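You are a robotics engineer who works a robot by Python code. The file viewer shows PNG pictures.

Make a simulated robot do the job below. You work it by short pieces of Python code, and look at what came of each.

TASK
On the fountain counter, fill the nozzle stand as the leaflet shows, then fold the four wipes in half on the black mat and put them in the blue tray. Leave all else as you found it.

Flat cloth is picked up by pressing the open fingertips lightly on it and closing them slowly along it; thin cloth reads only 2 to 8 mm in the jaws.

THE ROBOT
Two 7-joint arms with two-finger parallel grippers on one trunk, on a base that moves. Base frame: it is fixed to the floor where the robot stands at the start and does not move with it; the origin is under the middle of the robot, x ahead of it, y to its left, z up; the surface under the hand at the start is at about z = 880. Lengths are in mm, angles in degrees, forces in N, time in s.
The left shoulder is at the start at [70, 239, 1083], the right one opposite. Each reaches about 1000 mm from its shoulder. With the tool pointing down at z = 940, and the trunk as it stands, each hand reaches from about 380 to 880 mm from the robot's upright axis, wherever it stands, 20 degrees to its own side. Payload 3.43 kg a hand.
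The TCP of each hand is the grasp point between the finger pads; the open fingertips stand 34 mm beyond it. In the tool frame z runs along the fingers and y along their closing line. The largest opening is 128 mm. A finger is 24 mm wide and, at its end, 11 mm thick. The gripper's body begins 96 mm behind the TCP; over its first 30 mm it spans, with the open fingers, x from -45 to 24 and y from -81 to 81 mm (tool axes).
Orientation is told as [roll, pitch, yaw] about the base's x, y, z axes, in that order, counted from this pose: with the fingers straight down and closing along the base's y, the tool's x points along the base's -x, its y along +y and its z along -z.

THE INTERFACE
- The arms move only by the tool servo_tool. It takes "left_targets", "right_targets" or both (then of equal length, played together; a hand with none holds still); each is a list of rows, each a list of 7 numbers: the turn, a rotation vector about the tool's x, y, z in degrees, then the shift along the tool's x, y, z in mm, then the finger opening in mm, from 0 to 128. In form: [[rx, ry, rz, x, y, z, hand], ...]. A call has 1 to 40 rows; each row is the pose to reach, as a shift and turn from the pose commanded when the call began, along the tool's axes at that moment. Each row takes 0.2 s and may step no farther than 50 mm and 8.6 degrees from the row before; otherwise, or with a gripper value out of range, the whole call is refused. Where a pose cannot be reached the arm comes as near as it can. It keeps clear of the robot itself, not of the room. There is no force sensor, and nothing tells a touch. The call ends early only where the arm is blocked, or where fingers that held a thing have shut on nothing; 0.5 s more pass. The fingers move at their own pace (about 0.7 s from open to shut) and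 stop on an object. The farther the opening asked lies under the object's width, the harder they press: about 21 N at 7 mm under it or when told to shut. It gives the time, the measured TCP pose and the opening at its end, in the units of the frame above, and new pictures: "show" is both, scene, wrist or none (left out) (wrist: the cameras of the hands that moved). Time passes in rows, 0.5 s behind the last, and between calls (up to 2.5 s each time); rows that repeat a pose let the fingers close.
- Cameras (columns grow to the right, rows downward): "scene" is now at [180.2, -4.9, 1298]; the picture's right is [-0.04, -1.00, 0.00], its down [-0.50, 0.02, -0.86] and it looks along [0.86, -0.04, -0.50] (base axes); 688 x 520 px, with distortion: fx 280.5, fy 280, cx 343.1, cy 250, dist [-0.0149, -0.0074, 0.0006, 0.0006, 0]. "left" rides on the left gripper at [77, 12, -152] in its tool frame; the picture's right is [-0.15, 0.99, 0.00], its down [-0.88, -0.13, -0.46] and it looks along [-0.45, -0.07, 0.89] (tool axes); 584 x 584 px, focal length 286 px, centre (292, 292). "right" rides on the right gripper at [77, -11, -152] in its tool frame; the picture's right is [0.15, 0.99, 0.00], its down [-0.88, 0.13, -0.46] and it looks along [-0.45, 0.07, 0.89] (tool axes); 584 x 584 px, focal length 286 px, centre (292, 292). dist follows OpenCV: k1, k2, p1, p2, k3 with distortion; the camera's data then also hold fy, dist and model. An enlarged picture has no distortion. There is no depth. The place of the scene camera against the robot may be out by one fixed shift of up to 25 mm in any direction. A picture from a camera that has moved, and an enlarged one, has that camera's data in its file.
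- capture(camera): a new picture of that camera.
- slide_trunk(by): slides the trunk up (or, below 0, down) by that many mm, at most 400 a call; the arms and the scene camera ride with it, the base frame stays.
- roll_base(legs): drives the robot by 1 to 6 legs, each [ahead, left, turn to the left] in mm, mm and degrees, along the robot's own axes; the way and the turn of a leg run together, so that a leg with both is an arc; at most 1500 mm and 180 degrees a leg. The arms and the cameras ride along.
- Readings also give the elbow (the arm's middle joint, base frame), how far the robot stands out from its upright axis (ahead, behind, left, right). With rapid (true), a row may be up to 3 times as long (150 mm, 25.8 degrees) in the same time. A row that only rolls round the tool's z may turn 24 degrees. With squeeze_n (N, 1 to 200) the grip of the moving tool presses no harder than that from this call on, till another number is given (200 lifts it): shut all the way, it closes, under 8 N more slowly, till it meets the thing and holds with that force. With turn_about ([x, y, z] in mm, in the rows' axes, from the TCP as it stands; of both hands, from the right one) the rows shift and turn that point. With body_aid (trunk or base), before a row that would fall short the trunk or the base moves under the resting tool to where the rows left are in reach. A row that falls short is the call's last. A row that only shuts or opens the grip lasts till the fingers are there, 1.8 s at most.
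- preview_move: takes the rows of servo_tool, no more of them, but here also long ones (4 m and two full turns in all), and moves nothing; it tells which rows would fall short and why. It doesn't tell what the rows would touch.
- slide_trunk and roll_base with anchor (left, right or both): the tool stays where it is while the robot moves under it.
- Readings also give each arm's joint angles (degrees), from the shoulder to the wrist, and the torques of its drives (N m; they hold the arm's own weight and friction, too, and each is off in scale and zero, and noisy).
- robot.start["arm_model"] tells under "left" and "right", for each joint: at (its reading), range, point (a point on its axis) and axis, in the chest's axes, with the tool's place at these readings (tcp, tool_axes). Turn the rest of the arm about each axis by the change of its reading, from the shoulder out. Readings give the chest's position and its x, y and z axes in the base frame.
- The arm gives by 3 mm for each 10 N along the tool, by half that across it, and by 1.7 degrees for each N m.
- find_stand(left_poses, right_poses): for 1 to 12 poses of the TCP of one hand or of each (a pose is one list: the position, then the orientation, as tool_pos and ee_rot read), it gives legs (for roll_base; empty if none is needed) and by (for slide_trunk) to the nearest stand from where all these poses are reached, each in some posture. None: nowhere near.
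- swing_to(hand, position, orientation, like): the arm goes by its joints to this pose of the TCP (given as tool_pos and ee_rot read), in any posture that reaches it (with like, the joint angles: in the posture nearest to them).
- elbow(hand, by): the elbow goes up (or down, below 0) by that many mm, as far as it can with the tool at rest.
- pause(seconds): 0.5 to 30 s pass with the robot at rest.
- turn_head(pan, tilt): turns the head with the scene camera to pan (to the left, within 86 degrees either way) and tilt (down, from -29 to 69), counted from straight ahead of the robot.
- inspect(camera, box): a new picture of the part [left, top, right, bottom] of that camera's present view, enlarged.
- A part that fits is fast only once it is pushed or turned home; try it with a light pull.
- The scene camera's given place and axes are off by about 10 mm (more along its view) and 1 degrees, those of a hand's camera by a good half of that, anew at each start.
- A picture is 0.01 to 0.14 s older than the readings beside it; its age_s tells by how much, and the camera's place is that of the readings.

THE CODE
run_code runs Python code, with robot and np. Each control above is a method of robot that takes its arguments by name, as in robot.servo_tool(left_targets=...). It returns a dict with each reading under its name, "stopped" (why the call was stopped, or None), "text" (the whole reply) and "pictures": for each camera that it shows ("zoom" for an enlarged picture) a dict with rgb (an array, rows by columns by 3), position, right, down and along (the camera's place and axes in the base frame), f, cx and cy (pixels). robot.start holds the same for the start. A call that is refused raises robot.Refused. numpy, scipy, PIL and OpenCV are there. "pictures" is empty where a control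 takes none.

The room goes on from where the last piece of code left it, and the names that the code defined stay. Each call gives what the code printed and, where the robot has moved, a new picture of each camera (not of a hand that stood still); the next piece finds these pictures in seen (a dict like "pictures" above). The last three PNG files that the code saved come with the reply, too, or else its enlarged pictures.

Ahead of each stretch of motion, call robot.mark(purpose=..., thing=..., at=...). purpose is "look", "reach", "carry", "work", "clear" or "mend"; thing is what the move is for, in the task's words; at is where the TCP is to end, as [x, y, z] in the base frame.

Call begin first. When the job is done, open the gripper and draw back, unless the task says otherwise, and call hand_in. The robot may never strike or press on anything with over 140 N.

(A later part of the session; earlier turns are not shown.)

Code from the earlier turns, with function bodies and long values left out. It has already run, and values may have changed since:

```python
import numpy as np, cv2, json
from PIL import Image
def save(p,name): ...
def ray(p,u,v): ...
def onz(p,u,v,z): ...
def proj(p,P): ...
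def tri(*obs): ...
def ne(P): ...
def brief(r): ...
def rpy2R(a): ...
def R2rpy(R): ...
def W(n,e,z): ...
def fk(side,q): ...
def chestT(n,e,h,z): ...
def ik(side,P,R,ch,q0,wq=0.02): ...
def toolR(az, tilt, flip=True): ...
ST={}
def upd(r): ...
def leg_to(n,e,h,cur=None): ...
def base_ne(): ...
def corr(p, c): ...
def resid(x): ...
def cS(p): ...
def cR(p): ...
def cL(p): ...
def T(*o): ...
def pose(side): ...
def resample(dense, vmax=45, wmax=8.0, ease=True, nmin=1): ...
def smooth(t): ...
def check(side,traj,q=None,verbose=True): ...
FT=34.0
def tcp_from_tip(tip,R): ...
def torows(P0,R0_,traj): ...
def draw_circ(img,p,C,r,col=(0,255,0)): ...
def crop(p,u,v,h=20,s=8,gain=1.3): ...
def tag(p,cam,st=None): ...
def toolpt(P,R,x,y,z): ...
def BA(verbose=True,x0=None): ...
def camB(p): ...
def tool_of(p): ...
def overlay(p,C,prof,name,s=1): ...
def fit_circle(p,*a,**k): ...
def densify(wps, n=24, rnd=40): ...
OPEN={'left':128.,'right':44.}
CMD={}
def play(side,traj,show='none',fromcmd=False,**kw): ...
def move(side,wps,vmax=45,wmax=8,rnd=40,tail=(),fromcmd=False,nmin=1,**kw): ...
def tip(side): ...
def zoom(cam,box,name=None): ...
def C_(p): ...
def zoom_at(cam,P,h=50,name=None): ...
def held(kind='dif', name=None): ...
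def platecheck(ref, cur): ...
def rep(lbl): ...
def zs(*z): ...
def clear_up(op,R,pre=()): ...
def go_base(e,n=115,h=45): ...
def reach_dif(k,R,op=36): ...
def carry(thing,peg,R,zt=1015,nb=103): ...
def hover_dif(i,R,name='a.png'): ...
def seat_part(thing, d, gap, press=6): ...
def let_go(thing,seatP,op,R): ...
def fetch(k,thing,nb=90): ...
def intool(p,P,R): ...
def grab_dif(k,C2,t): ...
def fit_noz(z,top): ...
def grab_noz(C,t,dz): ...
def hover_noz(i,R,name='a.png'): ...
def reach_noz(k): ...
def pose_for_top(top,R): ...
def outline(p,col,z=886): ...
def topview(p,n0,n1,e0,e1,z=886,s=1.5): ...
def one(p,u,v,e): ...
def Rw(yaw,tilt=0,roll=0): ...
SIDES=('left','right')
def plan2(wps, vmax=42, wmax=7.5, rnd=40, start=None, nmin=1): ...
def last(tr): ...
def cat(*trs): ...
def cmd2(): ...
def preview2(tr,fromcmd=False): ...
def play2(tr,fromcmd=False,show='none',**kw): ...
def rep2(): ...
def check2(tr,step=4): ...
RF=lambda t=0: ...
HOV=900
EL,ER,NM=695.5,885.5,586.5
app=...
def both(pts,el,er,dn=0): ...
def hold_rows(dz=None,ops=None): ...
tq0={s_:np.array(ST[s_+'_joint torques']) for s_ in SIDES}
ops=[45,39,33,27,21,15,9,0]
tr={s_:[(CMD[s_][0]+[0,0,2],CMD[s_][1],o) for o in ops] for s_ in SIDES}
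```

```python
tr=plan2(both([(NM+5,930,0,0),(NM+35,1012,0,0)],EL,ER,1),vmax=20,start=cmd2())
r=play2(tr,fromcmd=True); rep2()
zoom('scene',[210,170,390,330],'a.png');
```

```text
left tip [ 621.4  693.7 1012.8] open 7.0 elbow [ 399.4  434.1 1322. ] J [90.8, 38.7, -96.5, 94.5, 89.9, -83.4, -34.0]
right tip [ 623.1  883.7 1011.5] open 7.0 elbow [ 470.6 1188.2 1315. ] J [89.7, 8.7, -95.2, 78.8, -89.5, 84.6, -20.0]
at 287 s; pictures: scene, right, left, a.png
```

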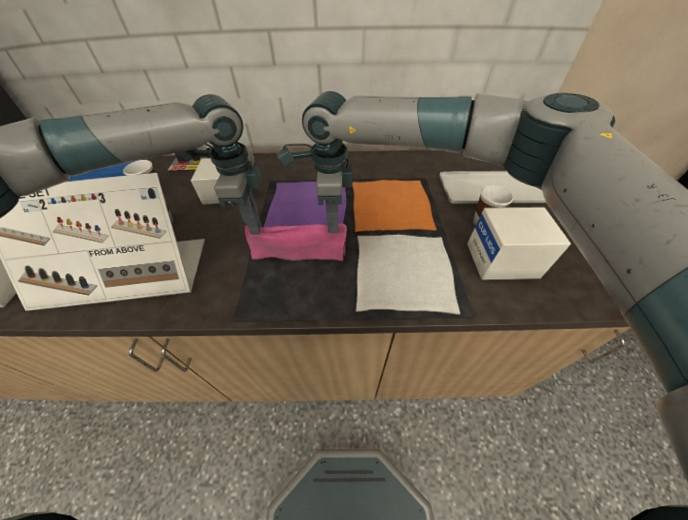

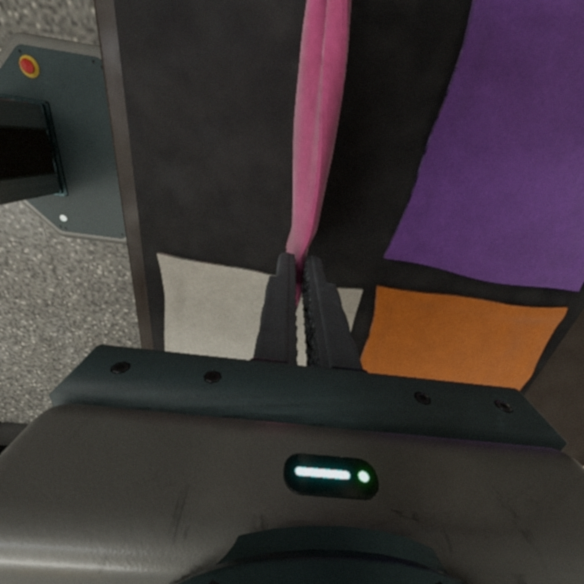

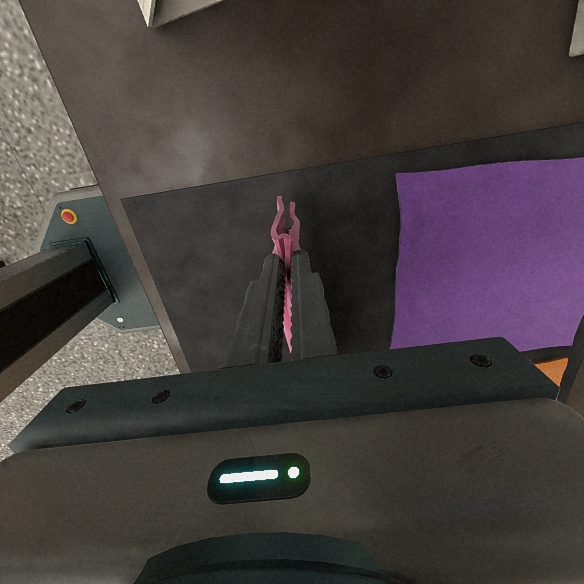

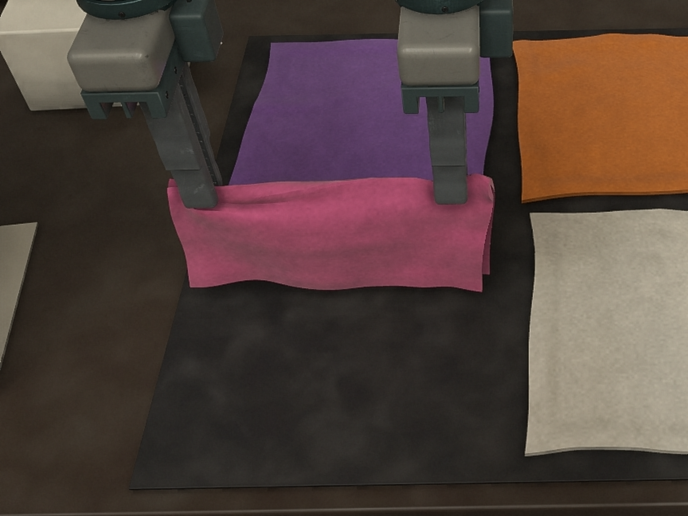

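```python
def laydown(n0,el,er,dn=0,zend=897):
    return plan2(both([(n0-16,989,2,0),(n0-75,937,16,0),(n0-130,zend,30,0)],el,er,dn),vmax=26,wmax=5,rnd=20,start=cmd2())
tr=laydown(NM+35,EL,ER,1); print(len(tr['left']),preview2(tr,True))
r=play2(tr,fromcmd=True); rep2()
zoom('scene',[210,210,390,345],'a.png'); zoom('left',[180,120,400,340],'b.png');
```

```text
9 every row is in reach
left tip [491.4 694.5 897.6] open 7.0 elbow [ 327.8  367.8 1223. ] J [72.6, 50.1, -107.2, 135.3, 29.1, -79.0, 6.8]
right tip [493.2 884.2 896.6] open 7.2 elbow [ 463.3 1187.8 1239. ] J [80.6, 8.2, -113.3, 118.8, -137.8, 87.7, 29.7]
at 290 s; pictures: scene, right, left, a.png, b.png
```

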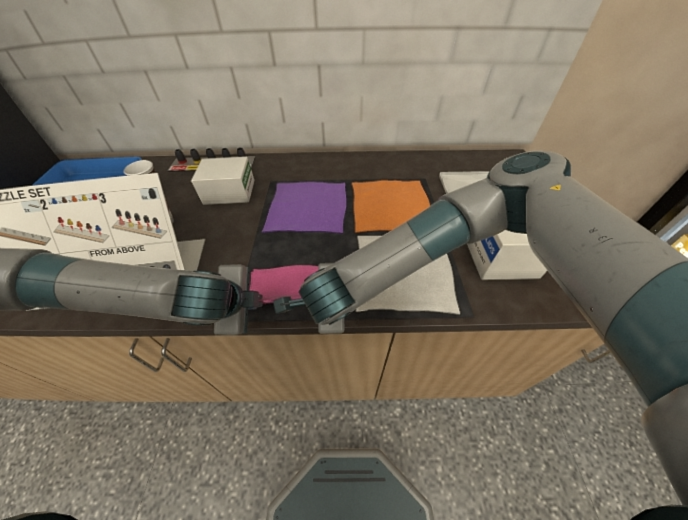

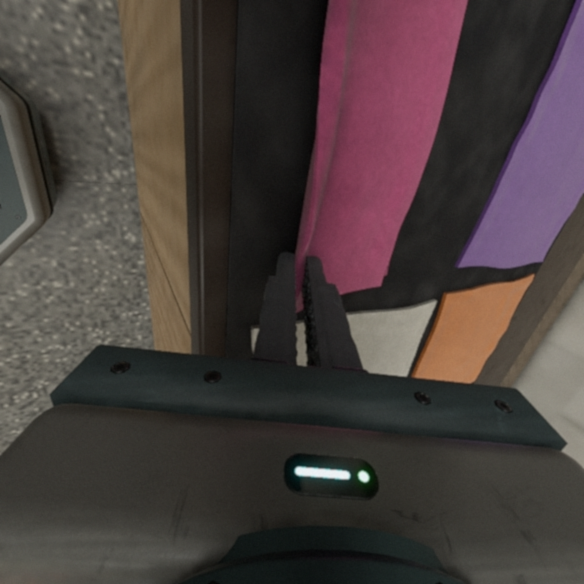

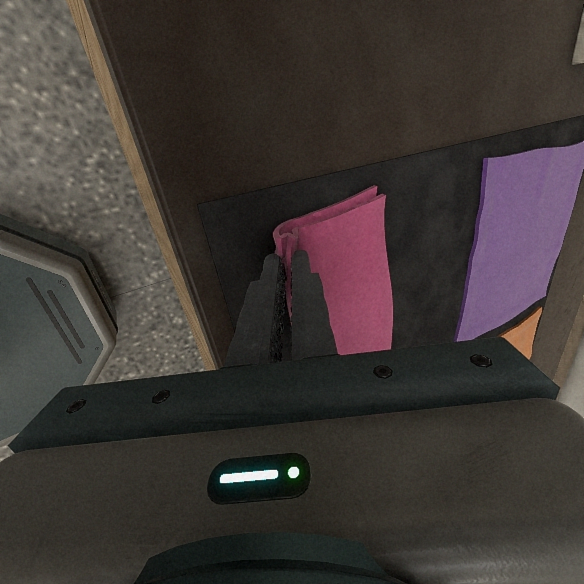

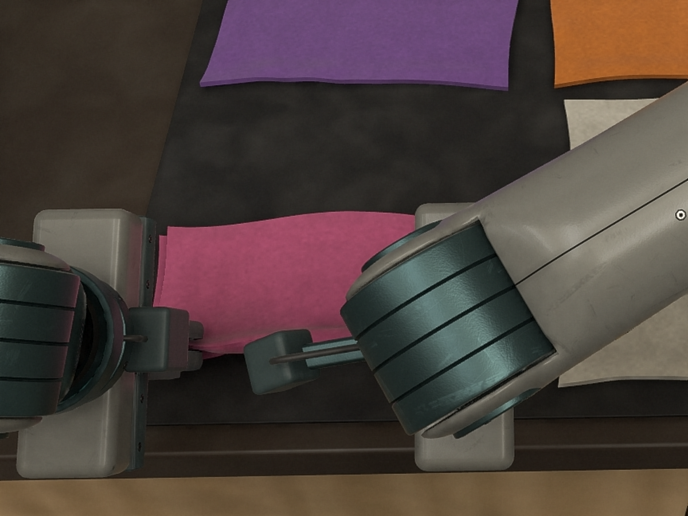

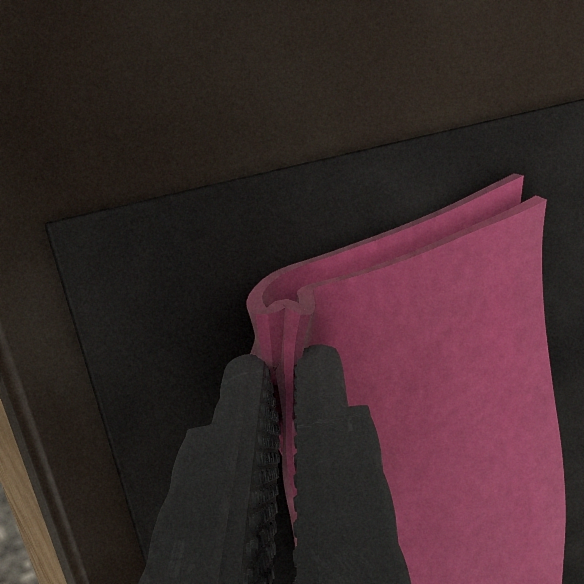

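```python
def release_rows(op=24):
    out={}
    for s_ in SIDES:
        P,R=CMD[s_]; out[s_]=[(P,R,op)]+[(P-R[:,2]*d,R,op) for d in(6,18,36)]
    return out
robot.mark(purpose='clear',thing='pink wipe',at=list(W(470,885,960)))
rel=release_rows()
r=play2(rel,fromcmd=True)
zoom('left',[180,120,400,340],'b.png'); zoom('right',[200,60,460,320],'c.png')
def goto_mid(l,rr,yaw=0,op=50,zmid=965):
    R=Rw(-90+yaw); w={}
    for s_,(n,e) in(('left',l),('right',rr)):
        t=ne(tip(s_)); w[s_]=[(W(t[0]+.25*(n-t[0]),t[1]+.25*(e-t[1]),zmid),Rw(-90+yaw*.3,16),op*.8),(W(n-.08*(n-t[0]),e-.08*(e-t[1]),zmid-15),Rw(-90+yaw,2),op),(W(n,e,HOV),R,op)]
    return plan2(w,rnd=45)
WL,WR=(592.5,978),(582.5,1168)
tr=goto_mid(WL,WR,-3); print(len(tr['left']),preview2(tr))
robot.mark(purpose='reach',thing='white wipe',at=list(W(*WR,917)))
r=play2(tr); rep2()
ZB=zoom('scene',[210,210,390,345],'a.png')
```

```text
10 every row is in reach
left tip [593.7 977.3 900.3] open 49.0 elbow [ 463.6  666.7 1231. ] J [78.2, 5.7, -95.5, 78.0, 79.3, -81.1, -18.8]
right tip [ 581.4 1168.3  900.5] open 48.2 elbow [ 380.8 1417.5 1286. ] J [85.5, 41.8, -106.6, 98.4, -96.9, 71.3, -28.7]
at 295 s; pictures: scene, right, left, b.png, c.png, a.png
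```

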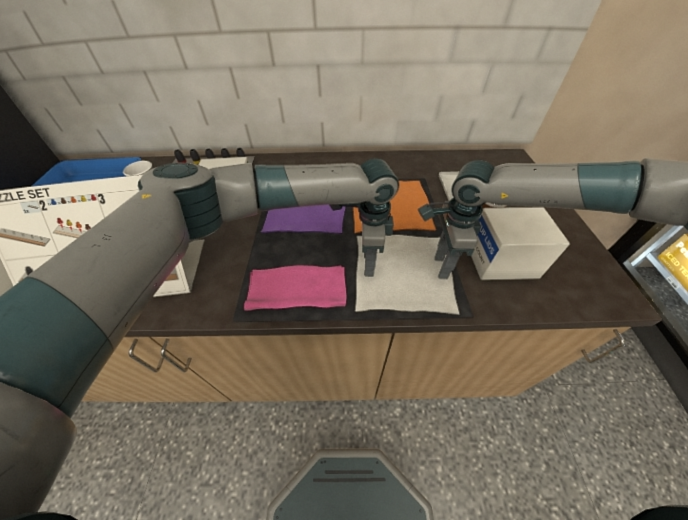

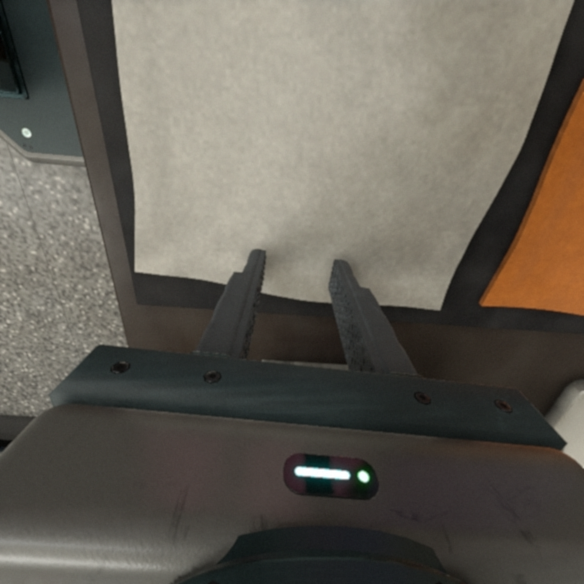

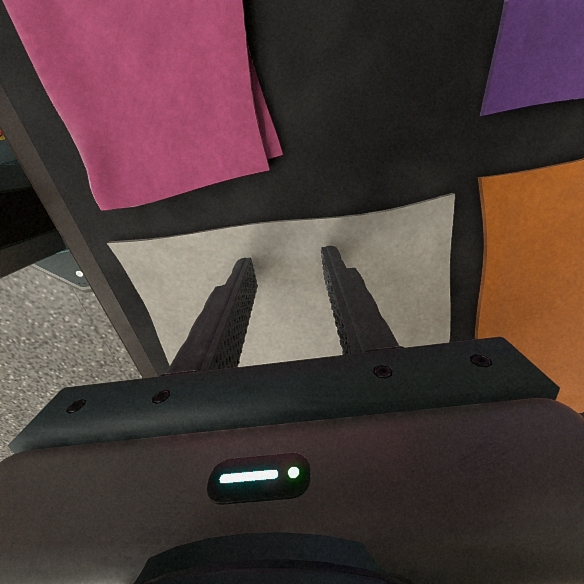

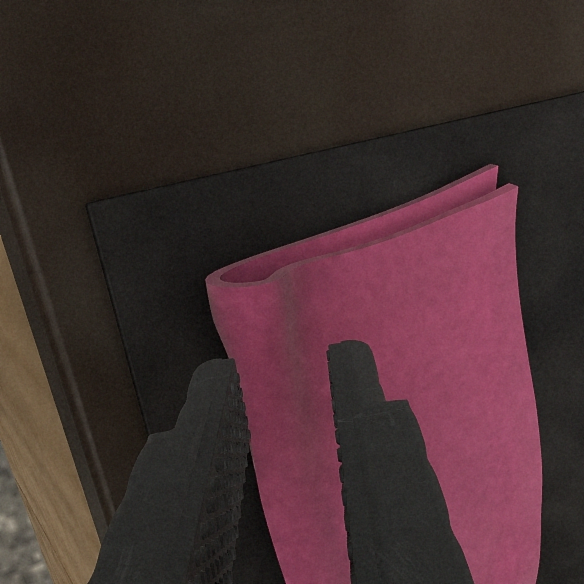

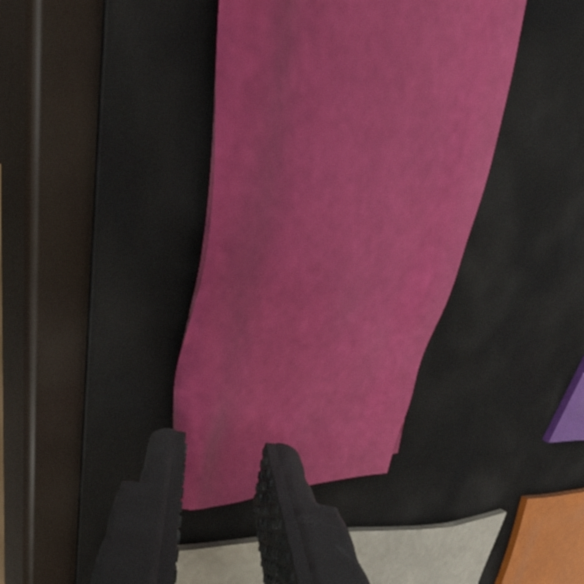

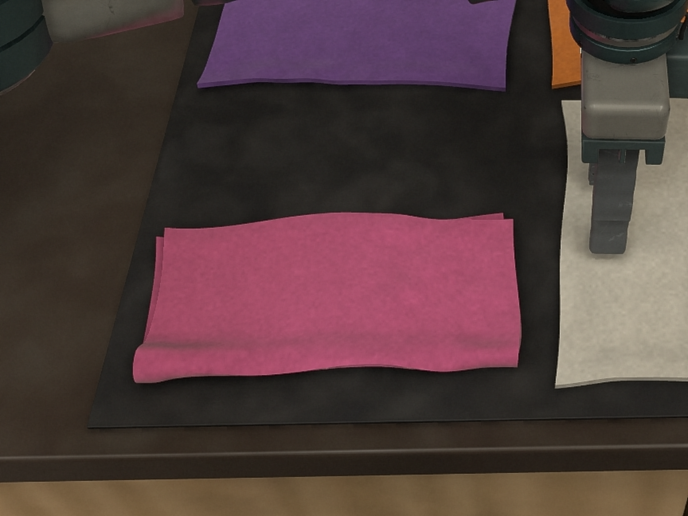

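```python
def pinch(ztip=883.8,ops=(44,37,30,23,16,9,0)):
    tr={}
    for s_ in SIDES:
        P,R=CMD[s_]; dz=ztip-tip(s_)[2]
        tr[s_]=[(P+[0,0,dz*f],R,OPEN[s_]) for f in(.45,.8,1,1)]+[(P+[0,0,dz],R,o) for o in ops]
    r=play2(tr,fromcmd=True); rep2(); return r
robot.mark(purpose='work',thing='white wipe',at=list(W(492,1168,925)))
r=pinch(); print(r['clock'])
zoom('scene',[330,210,490,330],'a.png');
```

```text
STOPPED stopped in row 7 (right hand): the held thing left the tool; the commanded pose is now the measured one
left tip [593.9 977.6 887.5] open 30.0 elbow [ 463.2  670.8 1227. ] J [77.9, 5.2, -96.9, 76.9, 79.4, -79.7, -19.1]
right tip [ 581.8 1168.1  887.3] open 28.5 elbow [ 381.4 1415.6 1281. ] J [85.0, 41.4, -107.8, 97.7, -97.5, 69.7, -28.6]
297.6
at 298 s; pictures: scene, right, left, a.png
```

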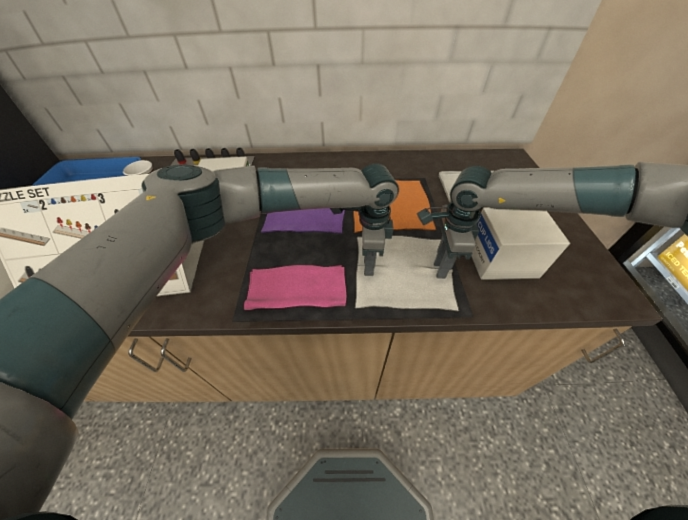

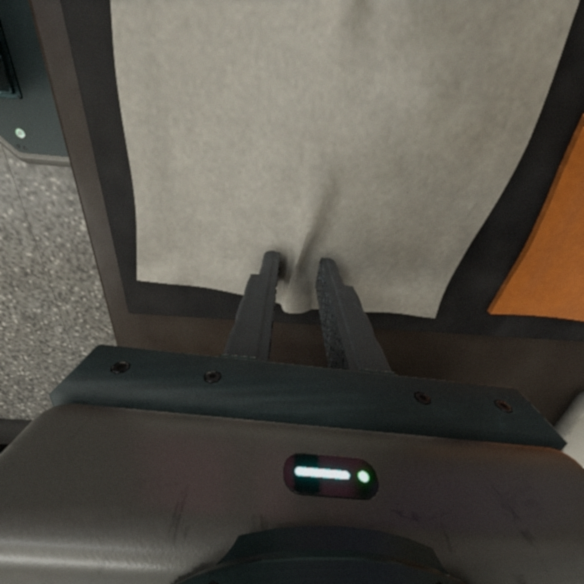

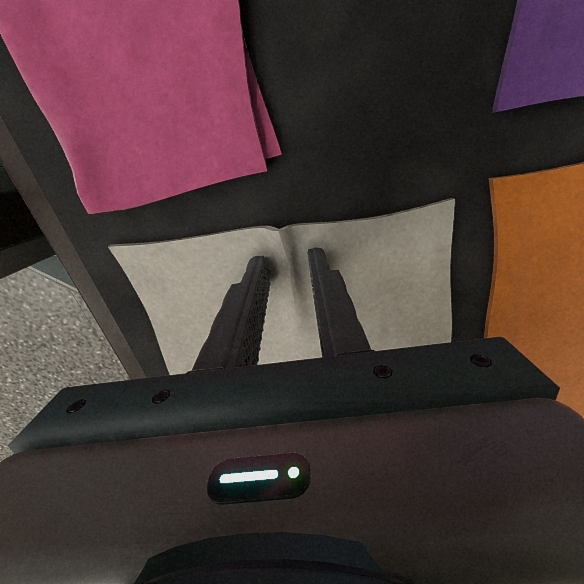

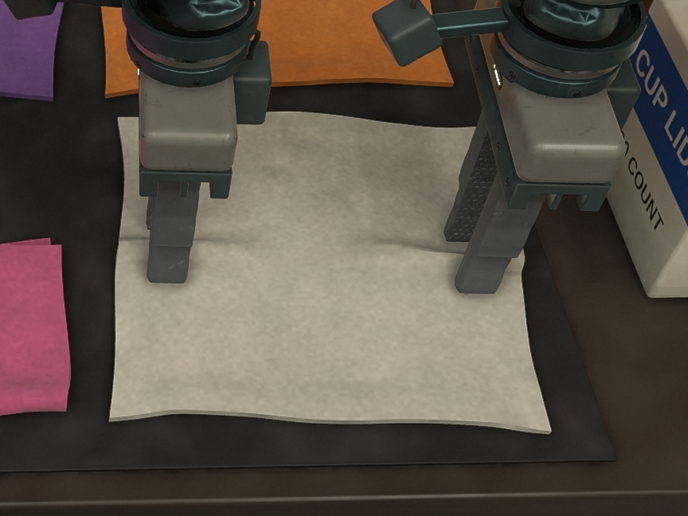

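```python
def pinch_on(ops=(23,16,9,0),press=2.6):
    tr={}
    for s_ in SIDES:
        P,R=pose(s_); tr[s_]=[(P-[0,0,press],R,ST[s_+'_opening'])]+[(P-[0,0,press],R,o) for o in ops]
    r=play2(tr); rep2(); return r
r=pinch_on(); print(r['clock'])
zoom('scene',[330,210,490,330],'a.png');
```

```text
STOPPED stopped in row 4 (left hand): the held thing left the tool; the commanded pose is now the measured one
left tip [594.4 977.9 887.5] open 11.8 elbow [ 462.9  671.7 1227. ] J [77.9, 5.1, -96.9, 76.7, 79.3, -79.9, -19.2]
right tip [ 581.9 1167.5  887.6] open 9.0 elbow [ 381.4 1415.6 1281. ] J [84.9, 41.4, -107.6, 97.7, -97.4, 69.7, -28.7]
299.7
at 300 s; pictures: scene, right, left, a.png
```

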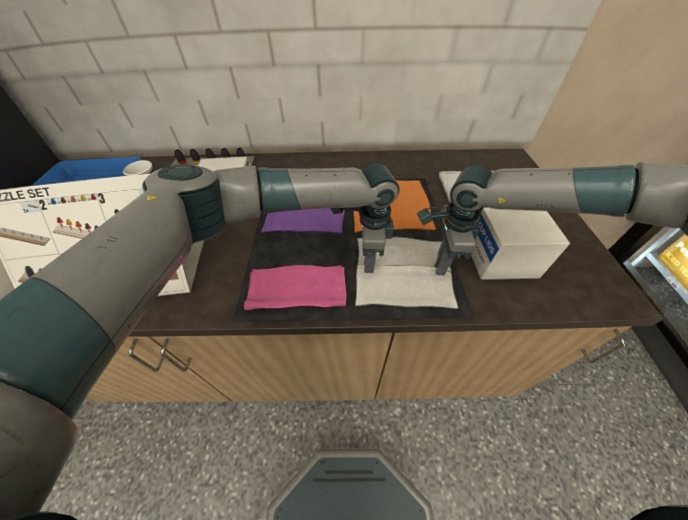

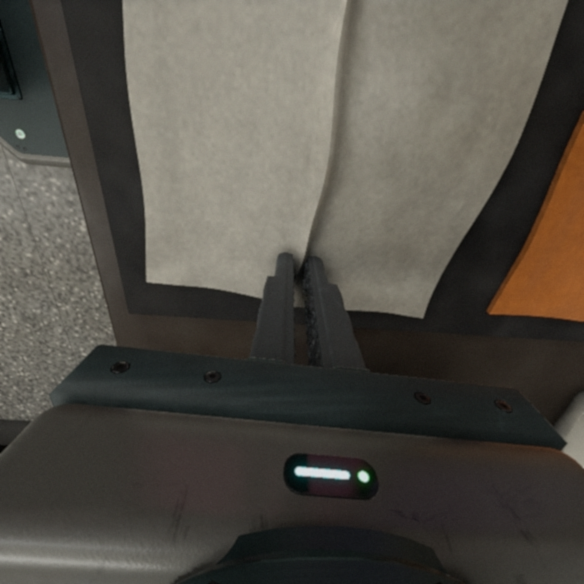

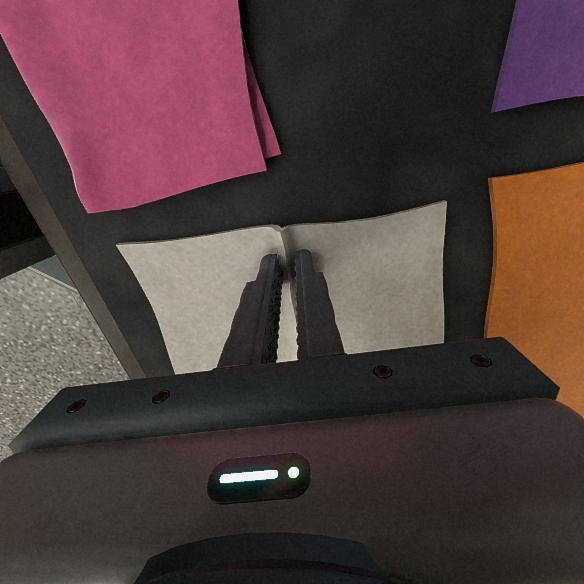

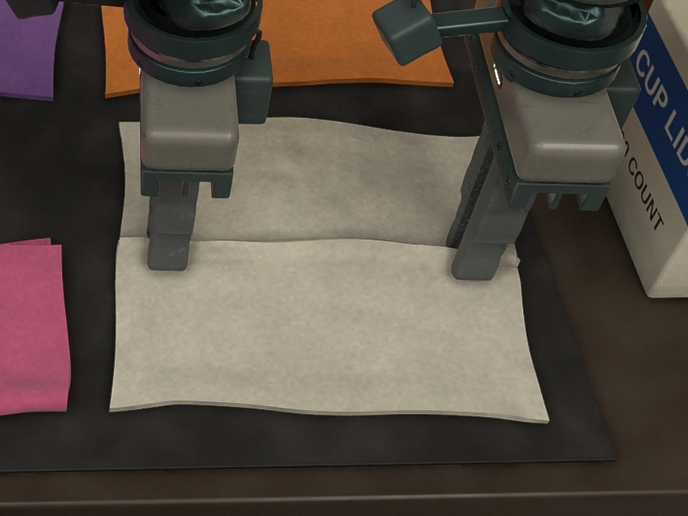

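```python
r=pinch_on(ops=(0,),press=2.5); print(r['clock'])
zoom('left',[230,200,350,320],'a.png'); zoom('right',[240,200,360,320],'b.png');
```

```text
left tip [594.4 978.1 886.9] open 4.5 elbow [ 463.6  673.  1226. ] J [77.8, 4.9, -96.9, 76.4, 79.3, -79.9, -19.3]
right tip [ 582.3 1167.4  887.3] open 6.0 elbow [ 381.4 1415.6 1280. ] J [84.8, 41.3, -107.6, 97.6, -97.6, 69.5, -28.7]
300.4
at 300 s; pictures: scene, right, left, a.png, b.png
```

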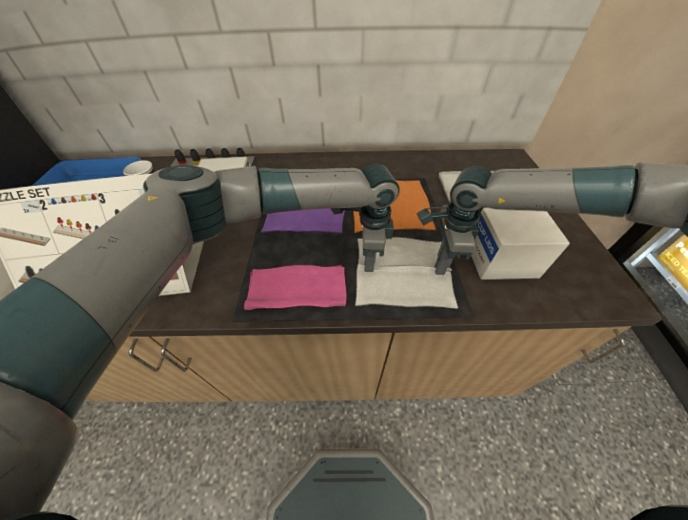

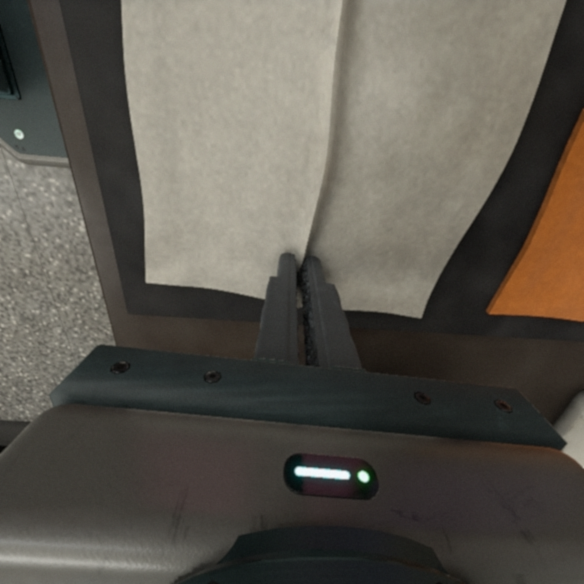

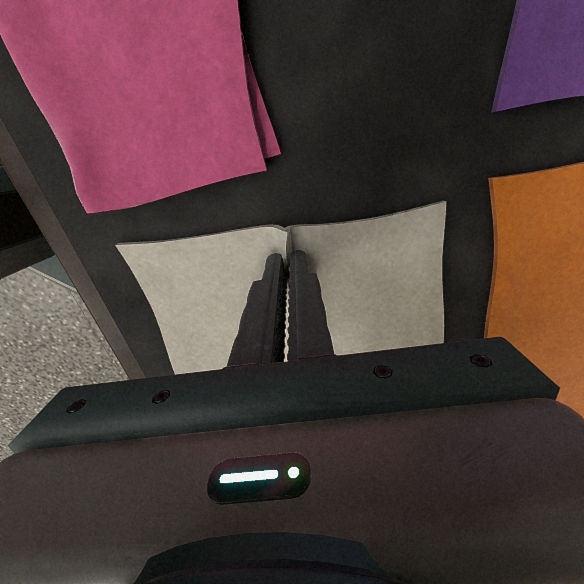

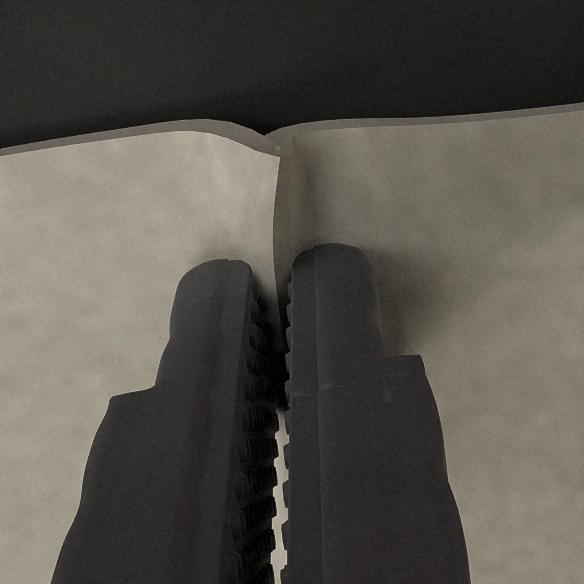

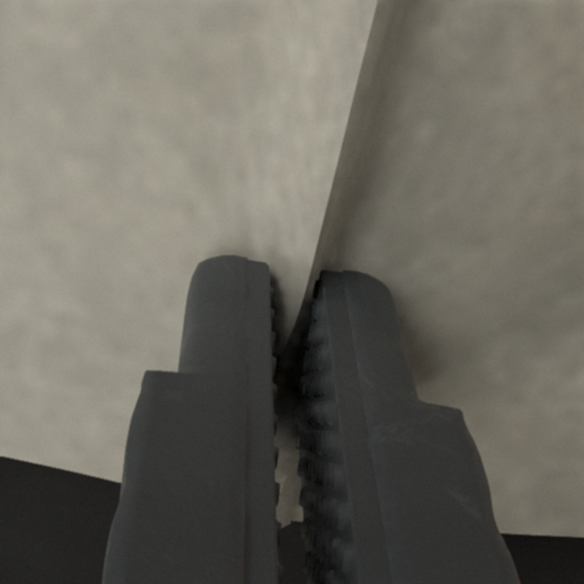

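```python
def lift_half(n_top,el,er,ztop=1016):
    w={}
    for s_,e in(('left',el),('right',er)):
        P,R=CMD[s_]; t=ne(P+R[:,2]*FT)
        w[s_]=[(W(t[0]+4,t[1],932),R,0),(W(n_top,e,ztop),RF(),0)]
    return play2(plan2(w,vmax=20,start=cmd2()),fromcmd=True)
r=lift_half(625,975,1164.5); rep2()
zoom('scene',[320,170,500,330],'a.png');
```

```text
left tip [ 625.3  974.4 1014.7] open 4.5 elbow [ 473.7  668.  1300. ] J [87.4, 5.6, -90.8, 75.3, 87.5, -88.1, -19.9]
right tip [ 624.8 1164.9 1015.1] open 5.0 elbow [ 389.7 1406.8 1344. ] J [95.2, 40.0, -103.0, 93.3, -86.8, 79.9, -37.5]
at 303 s; pictures: scene, right, left, a.png
```

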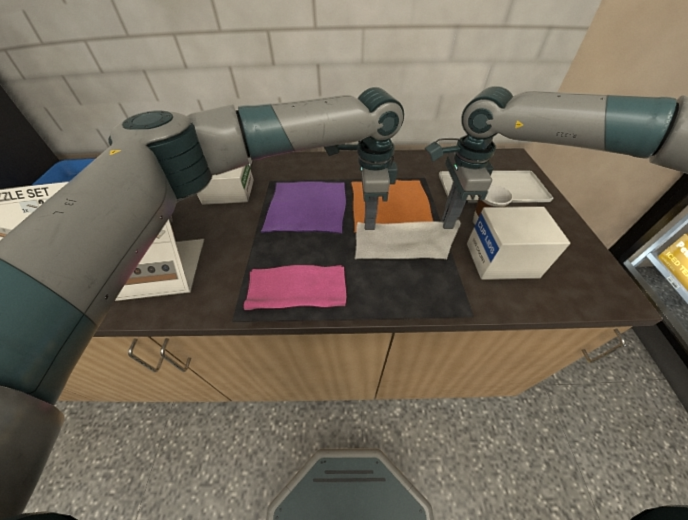

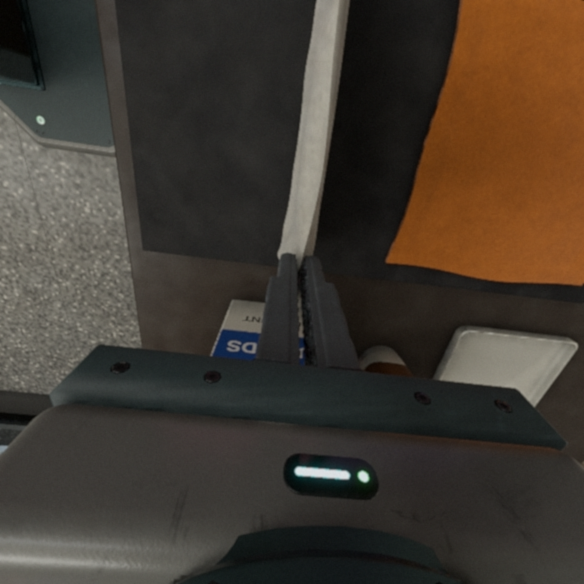

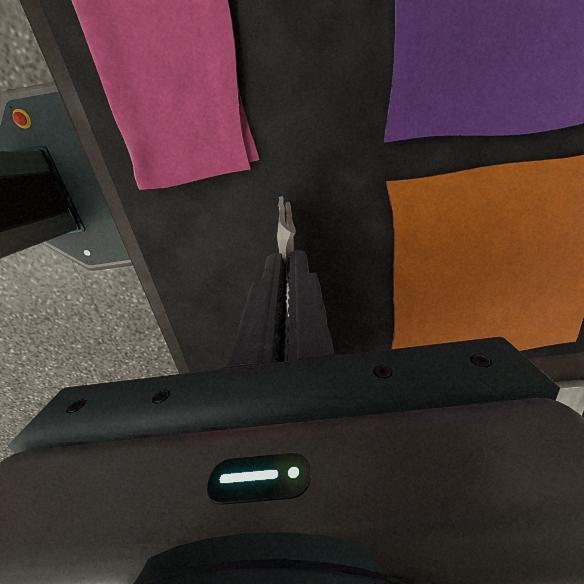

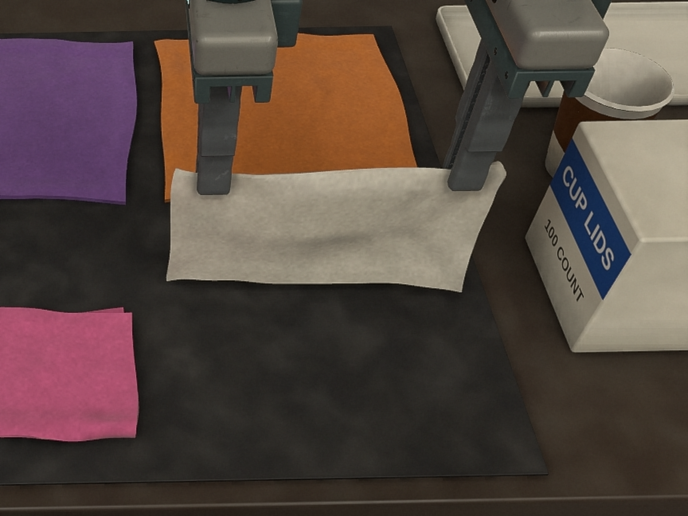

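```python
def laydown(n0,el,er,dn=0,zend=897):
    return plan2(both([(n0-15,993,2,0),(n0-75,939,16,0),(n0-132,zend,30,0)],el,er,dn),vmax=26,wmax=5,rnd=20,start=cmd2())
tr=laydown(625,975,1164.5); pv=preview2(tr,True); print(pv); assert 'short' not in pv
r=play2(tr,fromcmd=True); rep2()
robot.mark(purpose='clear',thing='white wipe',at=list(W(470,1165,960)))
r=play2(release_rows(),fromcmd=True)
zoom('left',[180,120,400,340],'b.png')
OL,OR_=(866,976),(867,1166)
robot.mark(purpose='reach',thing='orange wipe',at=list(W(*OR_,917)))
bn,be,bh=base_ne(); dn_=122-bn; de_=930-be
w={s_:[(W(540,e-de_*.3,965),RF(14),40),(W(n-dn_,e-de_,945),RF(),50)] for s_,(n,e) in(('left',OL),('right',OR_))}
tr=plan2(w,rnd=45); print(preview2(tr)); r=play2(tr)
r=upd(robot.roll_base(legs=[leg_to(122,930,0)])); print(base_ne(),r['stopped']); rep2()
ZC=zoom('scene',[170,250,530,440],'a.png')
```

```text
every row is in reach
left tip [493.4 975.1 896.5] open 4.2 elbow [ 460.7  662.6 1216. ] J [77.3, 6.0, -109.1, 115.6, 42.2, -90.7, 27.2]
right tip [ 493.7 1164.1  896.5] open 5.0 elbow [ 314.8 1478.6 1244. ] J [77.0, 52.8, -112.4, 134.8, -151.1, 74.8, 6.8]
every row is in reach
[125.2 928.7   0.1] None
left tip [868.2 975.2 946.5] open 48.2 elbow [ 617.4  742.7 1261. ] J [81.7, -2.7, -91.2, 46.2, 83.9, -83.3, -40.4]
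right tip [ 868.4 1164.1  945.9] open 51.0 elbow [ 585.9 1344.1 1298. ] J [87.4, 28.3, -102.5, 67.4, -87.0, 76.0, -51.4]
at 313 s; pictures: scene, right, left, b.png, a.png
```

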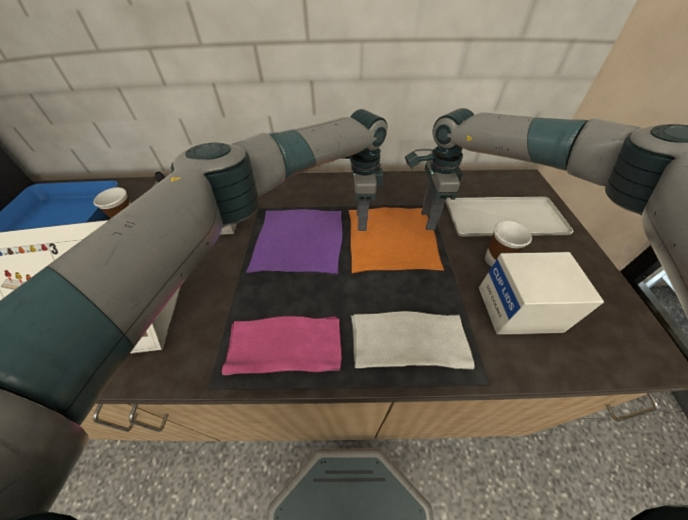

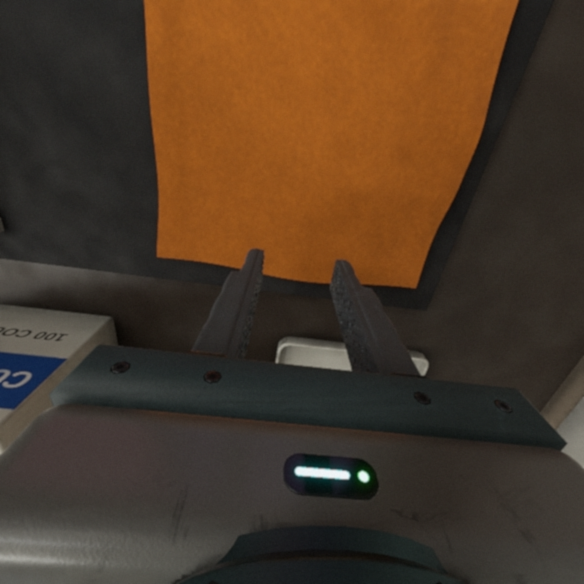

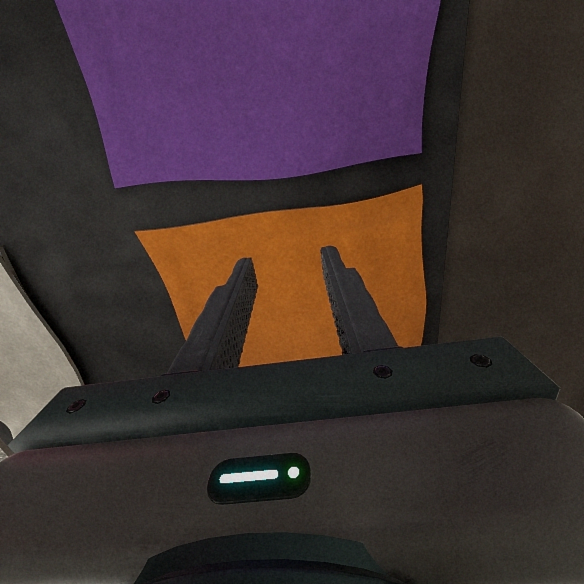

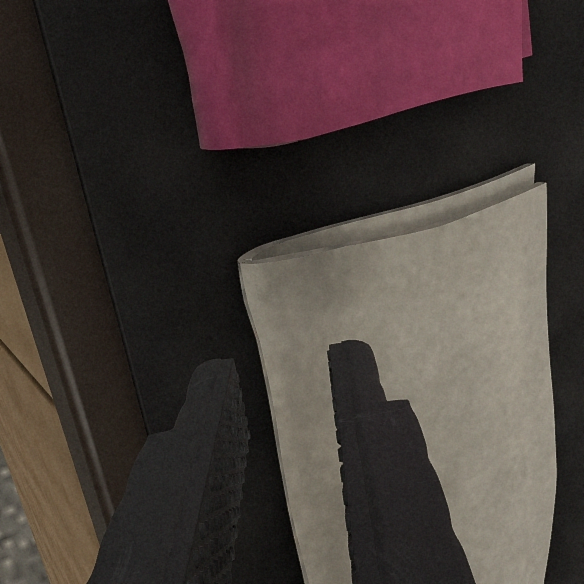

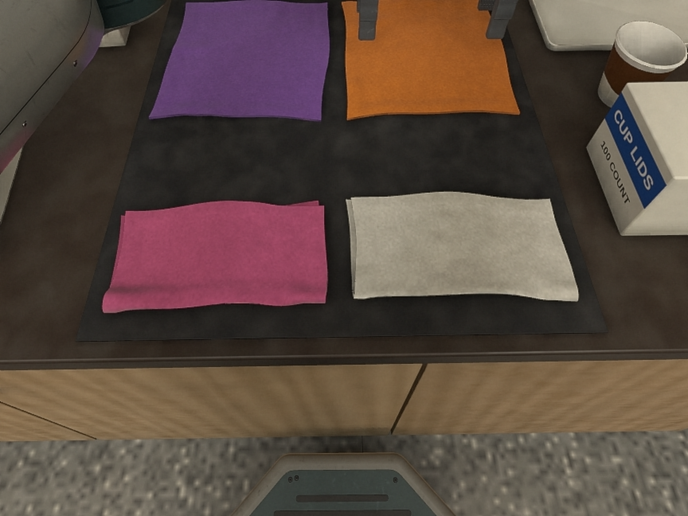

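```python
def pinch_at(l,rr,R,ztip=883.5,ops=(45,40,35,30,25,20,15,10,0),zc=897):
    tr=plan2({'left':[(W(*l,zc),R,None)],'right':[(W(*rr,zc),R,None)]},vmax=24)
    for s_ in SIDES:
        P,Rr,o=tr[s_][-1]; dz=ztip-zc
        tr[s_]+=[(P+[0,0,dz*f],Rr,o) for f in(.55,.9,1,1)]+[(P+[0,0,dz],Rr,k) for k in ops]
    tgt=last(tr); r=play2(tr)
    for _ in range(4):
        if not r['stopped']: break
        assert 'held thing' in r['stopped']
        o=min(ST[s_+'_opening'] for s_ in SIDES); rest=[k for k in ops if k<o-3] or [0]
        r=play2({s_:[(tgt[s_][0],tgt[s_][1],ST[s_+'_opening'])]+[(tgt[s_][0],tgt[s_][1],k) for k in rest] for s_ in SIDES})
    rep2(); print(r['clock']); return r
robot.mark(purpose='work',thing='orange wipe',at=list(W(765,1165,925)))
r=pinch_at((863,975.5),(866.5,1165.5),Rw(-89))
zoom('scene',[330,170,490,290],'a.png');
```

```text
STOPPED stopped in row 10 (left hand): the held thing left the tool; the commanded pose is now the measured one
left tip [861.9 975.9 886.8] open 4.8 elbow [ 607.5  756.3 1223. ] J [76.5, -4.5, -91.1, 41.1, 81.1, -79.7, -42.5]
right tip [ 866.7 1164.9  887.2] open 8.5 elbow [ 586.9 1331.8 1262. ] J [82.3, 26.6, -103.0, 63.3, -89.0, 71.8, -53.7]
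320.8
at 321 s; pictures: scene, right, left, a.png
```

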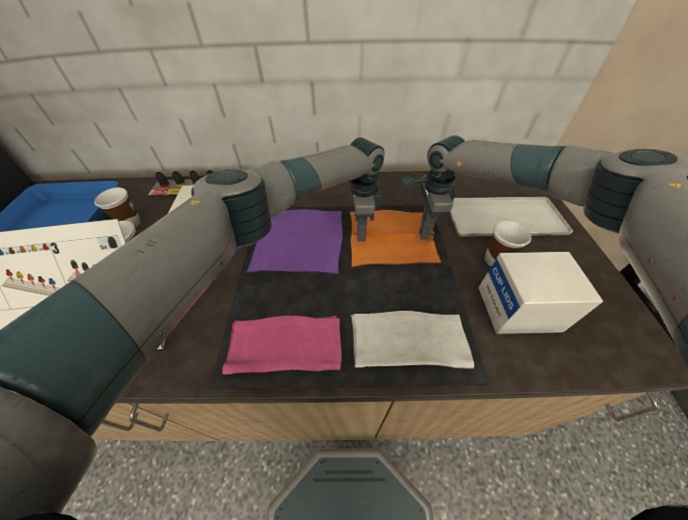

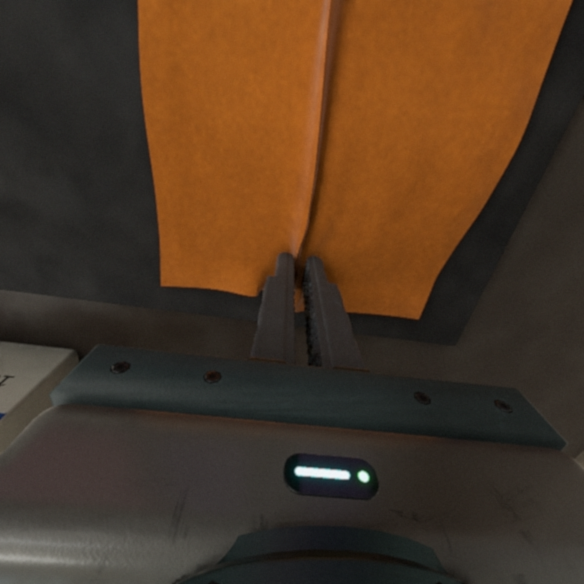

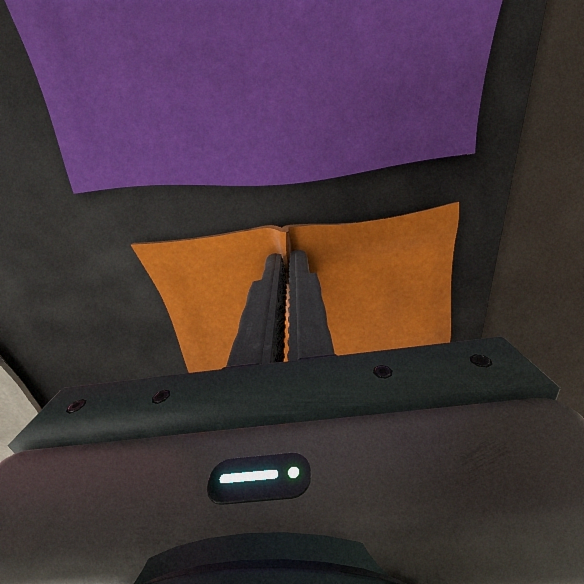

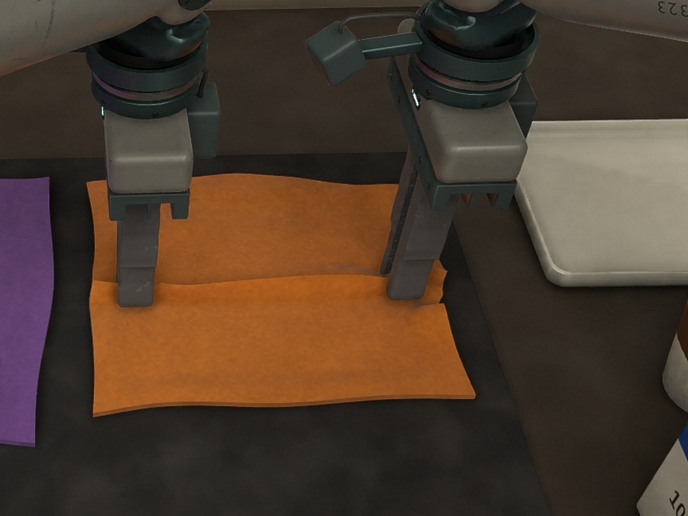

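```python
def snap(cam):
    p=robot.capture(camera=cam)['pictures'][cam]; p['cam']=cam; return p
Lp,Rp=snap('left'),snap('right')
for p,pts,s_ in((Lp,[(132,244),(459,202)],'left'),(Rp,[(161,285),(419,319)],'right')):
    print(s_,[ne(onz(C_(p),u,v,887)) for u,v in pts],ne(tip(s_)))
Image.fromarray(topview(zoom('scene',[330,170,490,290]),700,1030,900,1240,z=887,s=2.5)).save('a.png')
```

```text
left [array([755.4, 942.9, 887. ]), array([979.1, 944.6, 887. ])] [861.9 975.9 886.8]
right [array([ 764.4, 1193.2,  887. ]), array([ 970.4, 1192. ,  887. ])] [ 866.7 1164.9  887.2]
at 321 s; pictures: a.png
```

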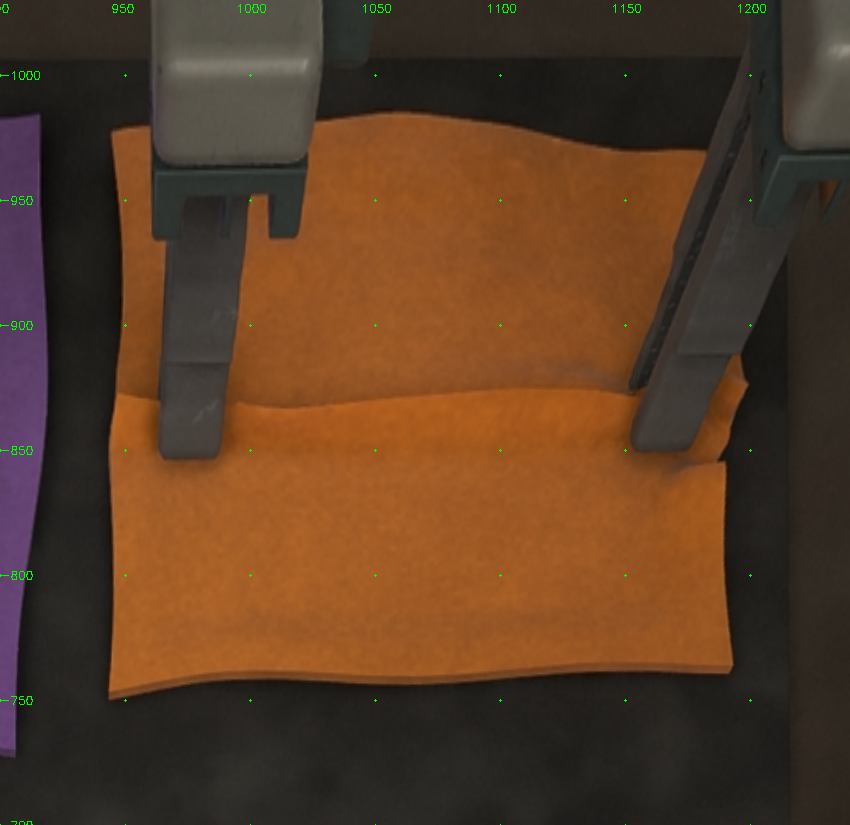

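```python
r=lift_half(872,975.5,1165.5,1019); rep2(); zoom('scene',[320,130,500,290],'a.png')
assert all(3<ST[s_+'_opening']<10 for s_ in SIDES) and not r['stopped']
def laydown(n0,el,er,dn=0,zend=897):
    return plan2(both([(n0-15,995,2,0),(n0-75,940,16,0),(n0-135,zend,30,0)],el,er,dn),vmax=26,wmax=5,rnd=20,start=cmd2())
tr=laydown(872,975.5,1165.5); pv=preview2(tr,True); print(pv); assert 'short' not in pv
r=play2(tr,fromcmd=True); rep2()
robot.mark(purpose='clear',thing='orange wipe',at=list(W(715,1165,960)))
r=play2(release_rows(),fromcmd=True); zoom('left',[180,120,400,340],'b.png')
PL,PR=(867,695),(860,884)
tr=goto_mid(PL,PR,-2); print(preview2(tr)); check2(tr,3)
```

```text
left tip [ 872.1  975.3 1017.9] open 4.5 elbow [ 621.2  737.7 1297. ] J [86.2, -2.0, -87.0, 47.5, 85.0, -89.2, -40.6]
right tip [ 871.8 1165.3 1017.9] open 6.8 elbow [ 584.  1349.8 1334. ] J [92.3, 29.1, -100.0, 68.9, -85.3, 82.1, -50.9]
every row is in reach
left tip [736.1 975.7 895.9] open 4.2 elbow [ 609.1  645.  1214. ] J [76.3, 10.2, -104.2, 104.1, 42.3, -82.8, 12.8]
right tip [ 736.8 1165.   896.2] open 6.8 elbow [ 496.7 1464.9 1253. ] J [79.1, 47.8, -109.0, 120.3, -143.3, 66.7, -1.1]
every row is in reach
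l 0 [726.2 960.6 934.2] 0.0 [  79.   13. -101.  108.   49.  -85.   11.] el [ 613.  628. 1238.] wr [ 603.  960. 1175.]
l 3 [774.8 868.8 962.1] 0.0 [ 83.  23. -95.  98.  69. -80. -13.] el [ 600.  553. 1270.] wr [ 713.  869. 1225.]
l 6 [827.1 770.3 954.2] 0.0 [ 82.  29. -93.  84.  79. -79. -35.] el [ 584.  513. 1271.] wr [ 799.  770. 1223.]
l 9 [864.6 699.5 910.1] 0.0 [ 79.  28. -93.  65.  84. -79. -54.] el [ 584.  521. 1248.] wr [ 863.  700. 1180.]
l 10 [867. 695. 900.] 0.0 [ 78.  27. -93.  63.  84. -78. -55.] el [ 584.  524. 1243.] wr [ 867.  695. 1170.]
r 0 [ 726.  1151.2  934.4] 0.0 [  84.   47. -108.  122. -135.   70.   -2.] el [ 510. 1460. 1278.] wr [ 603. 1152. 1175.]
r 3 [ 772.3 1058.9  962.1] 0.0 [  88.   31. -102.  102. -108.   74.  -13.] el [ 580. 1362. 1301.] wr [ 710. 1059. 1225.]
r 6 [822.  959.7 954.2] 0.0 [ 86.  14. -99.  77. -97.  77. -24.] el [ 618. 1241. 1286.] wr [ 794.  960. 1223.]
r 9 [857.7 888.6 910.1] 0.0 [ 80.  -3. -97.  46. -92.  78. -39.] el [ 616. 1117. 1248.] wr [ 856.  889. 1180.]
r 10 [860. 884. 900.] 0.0 [ 80.  -5. -97.  42. -92.  78. -41.] el [ 612. 1103. 1241.] wr [ 860.  884. 1170.]
at 328 s; pictures: scene, right, left, a.png, b.png
```

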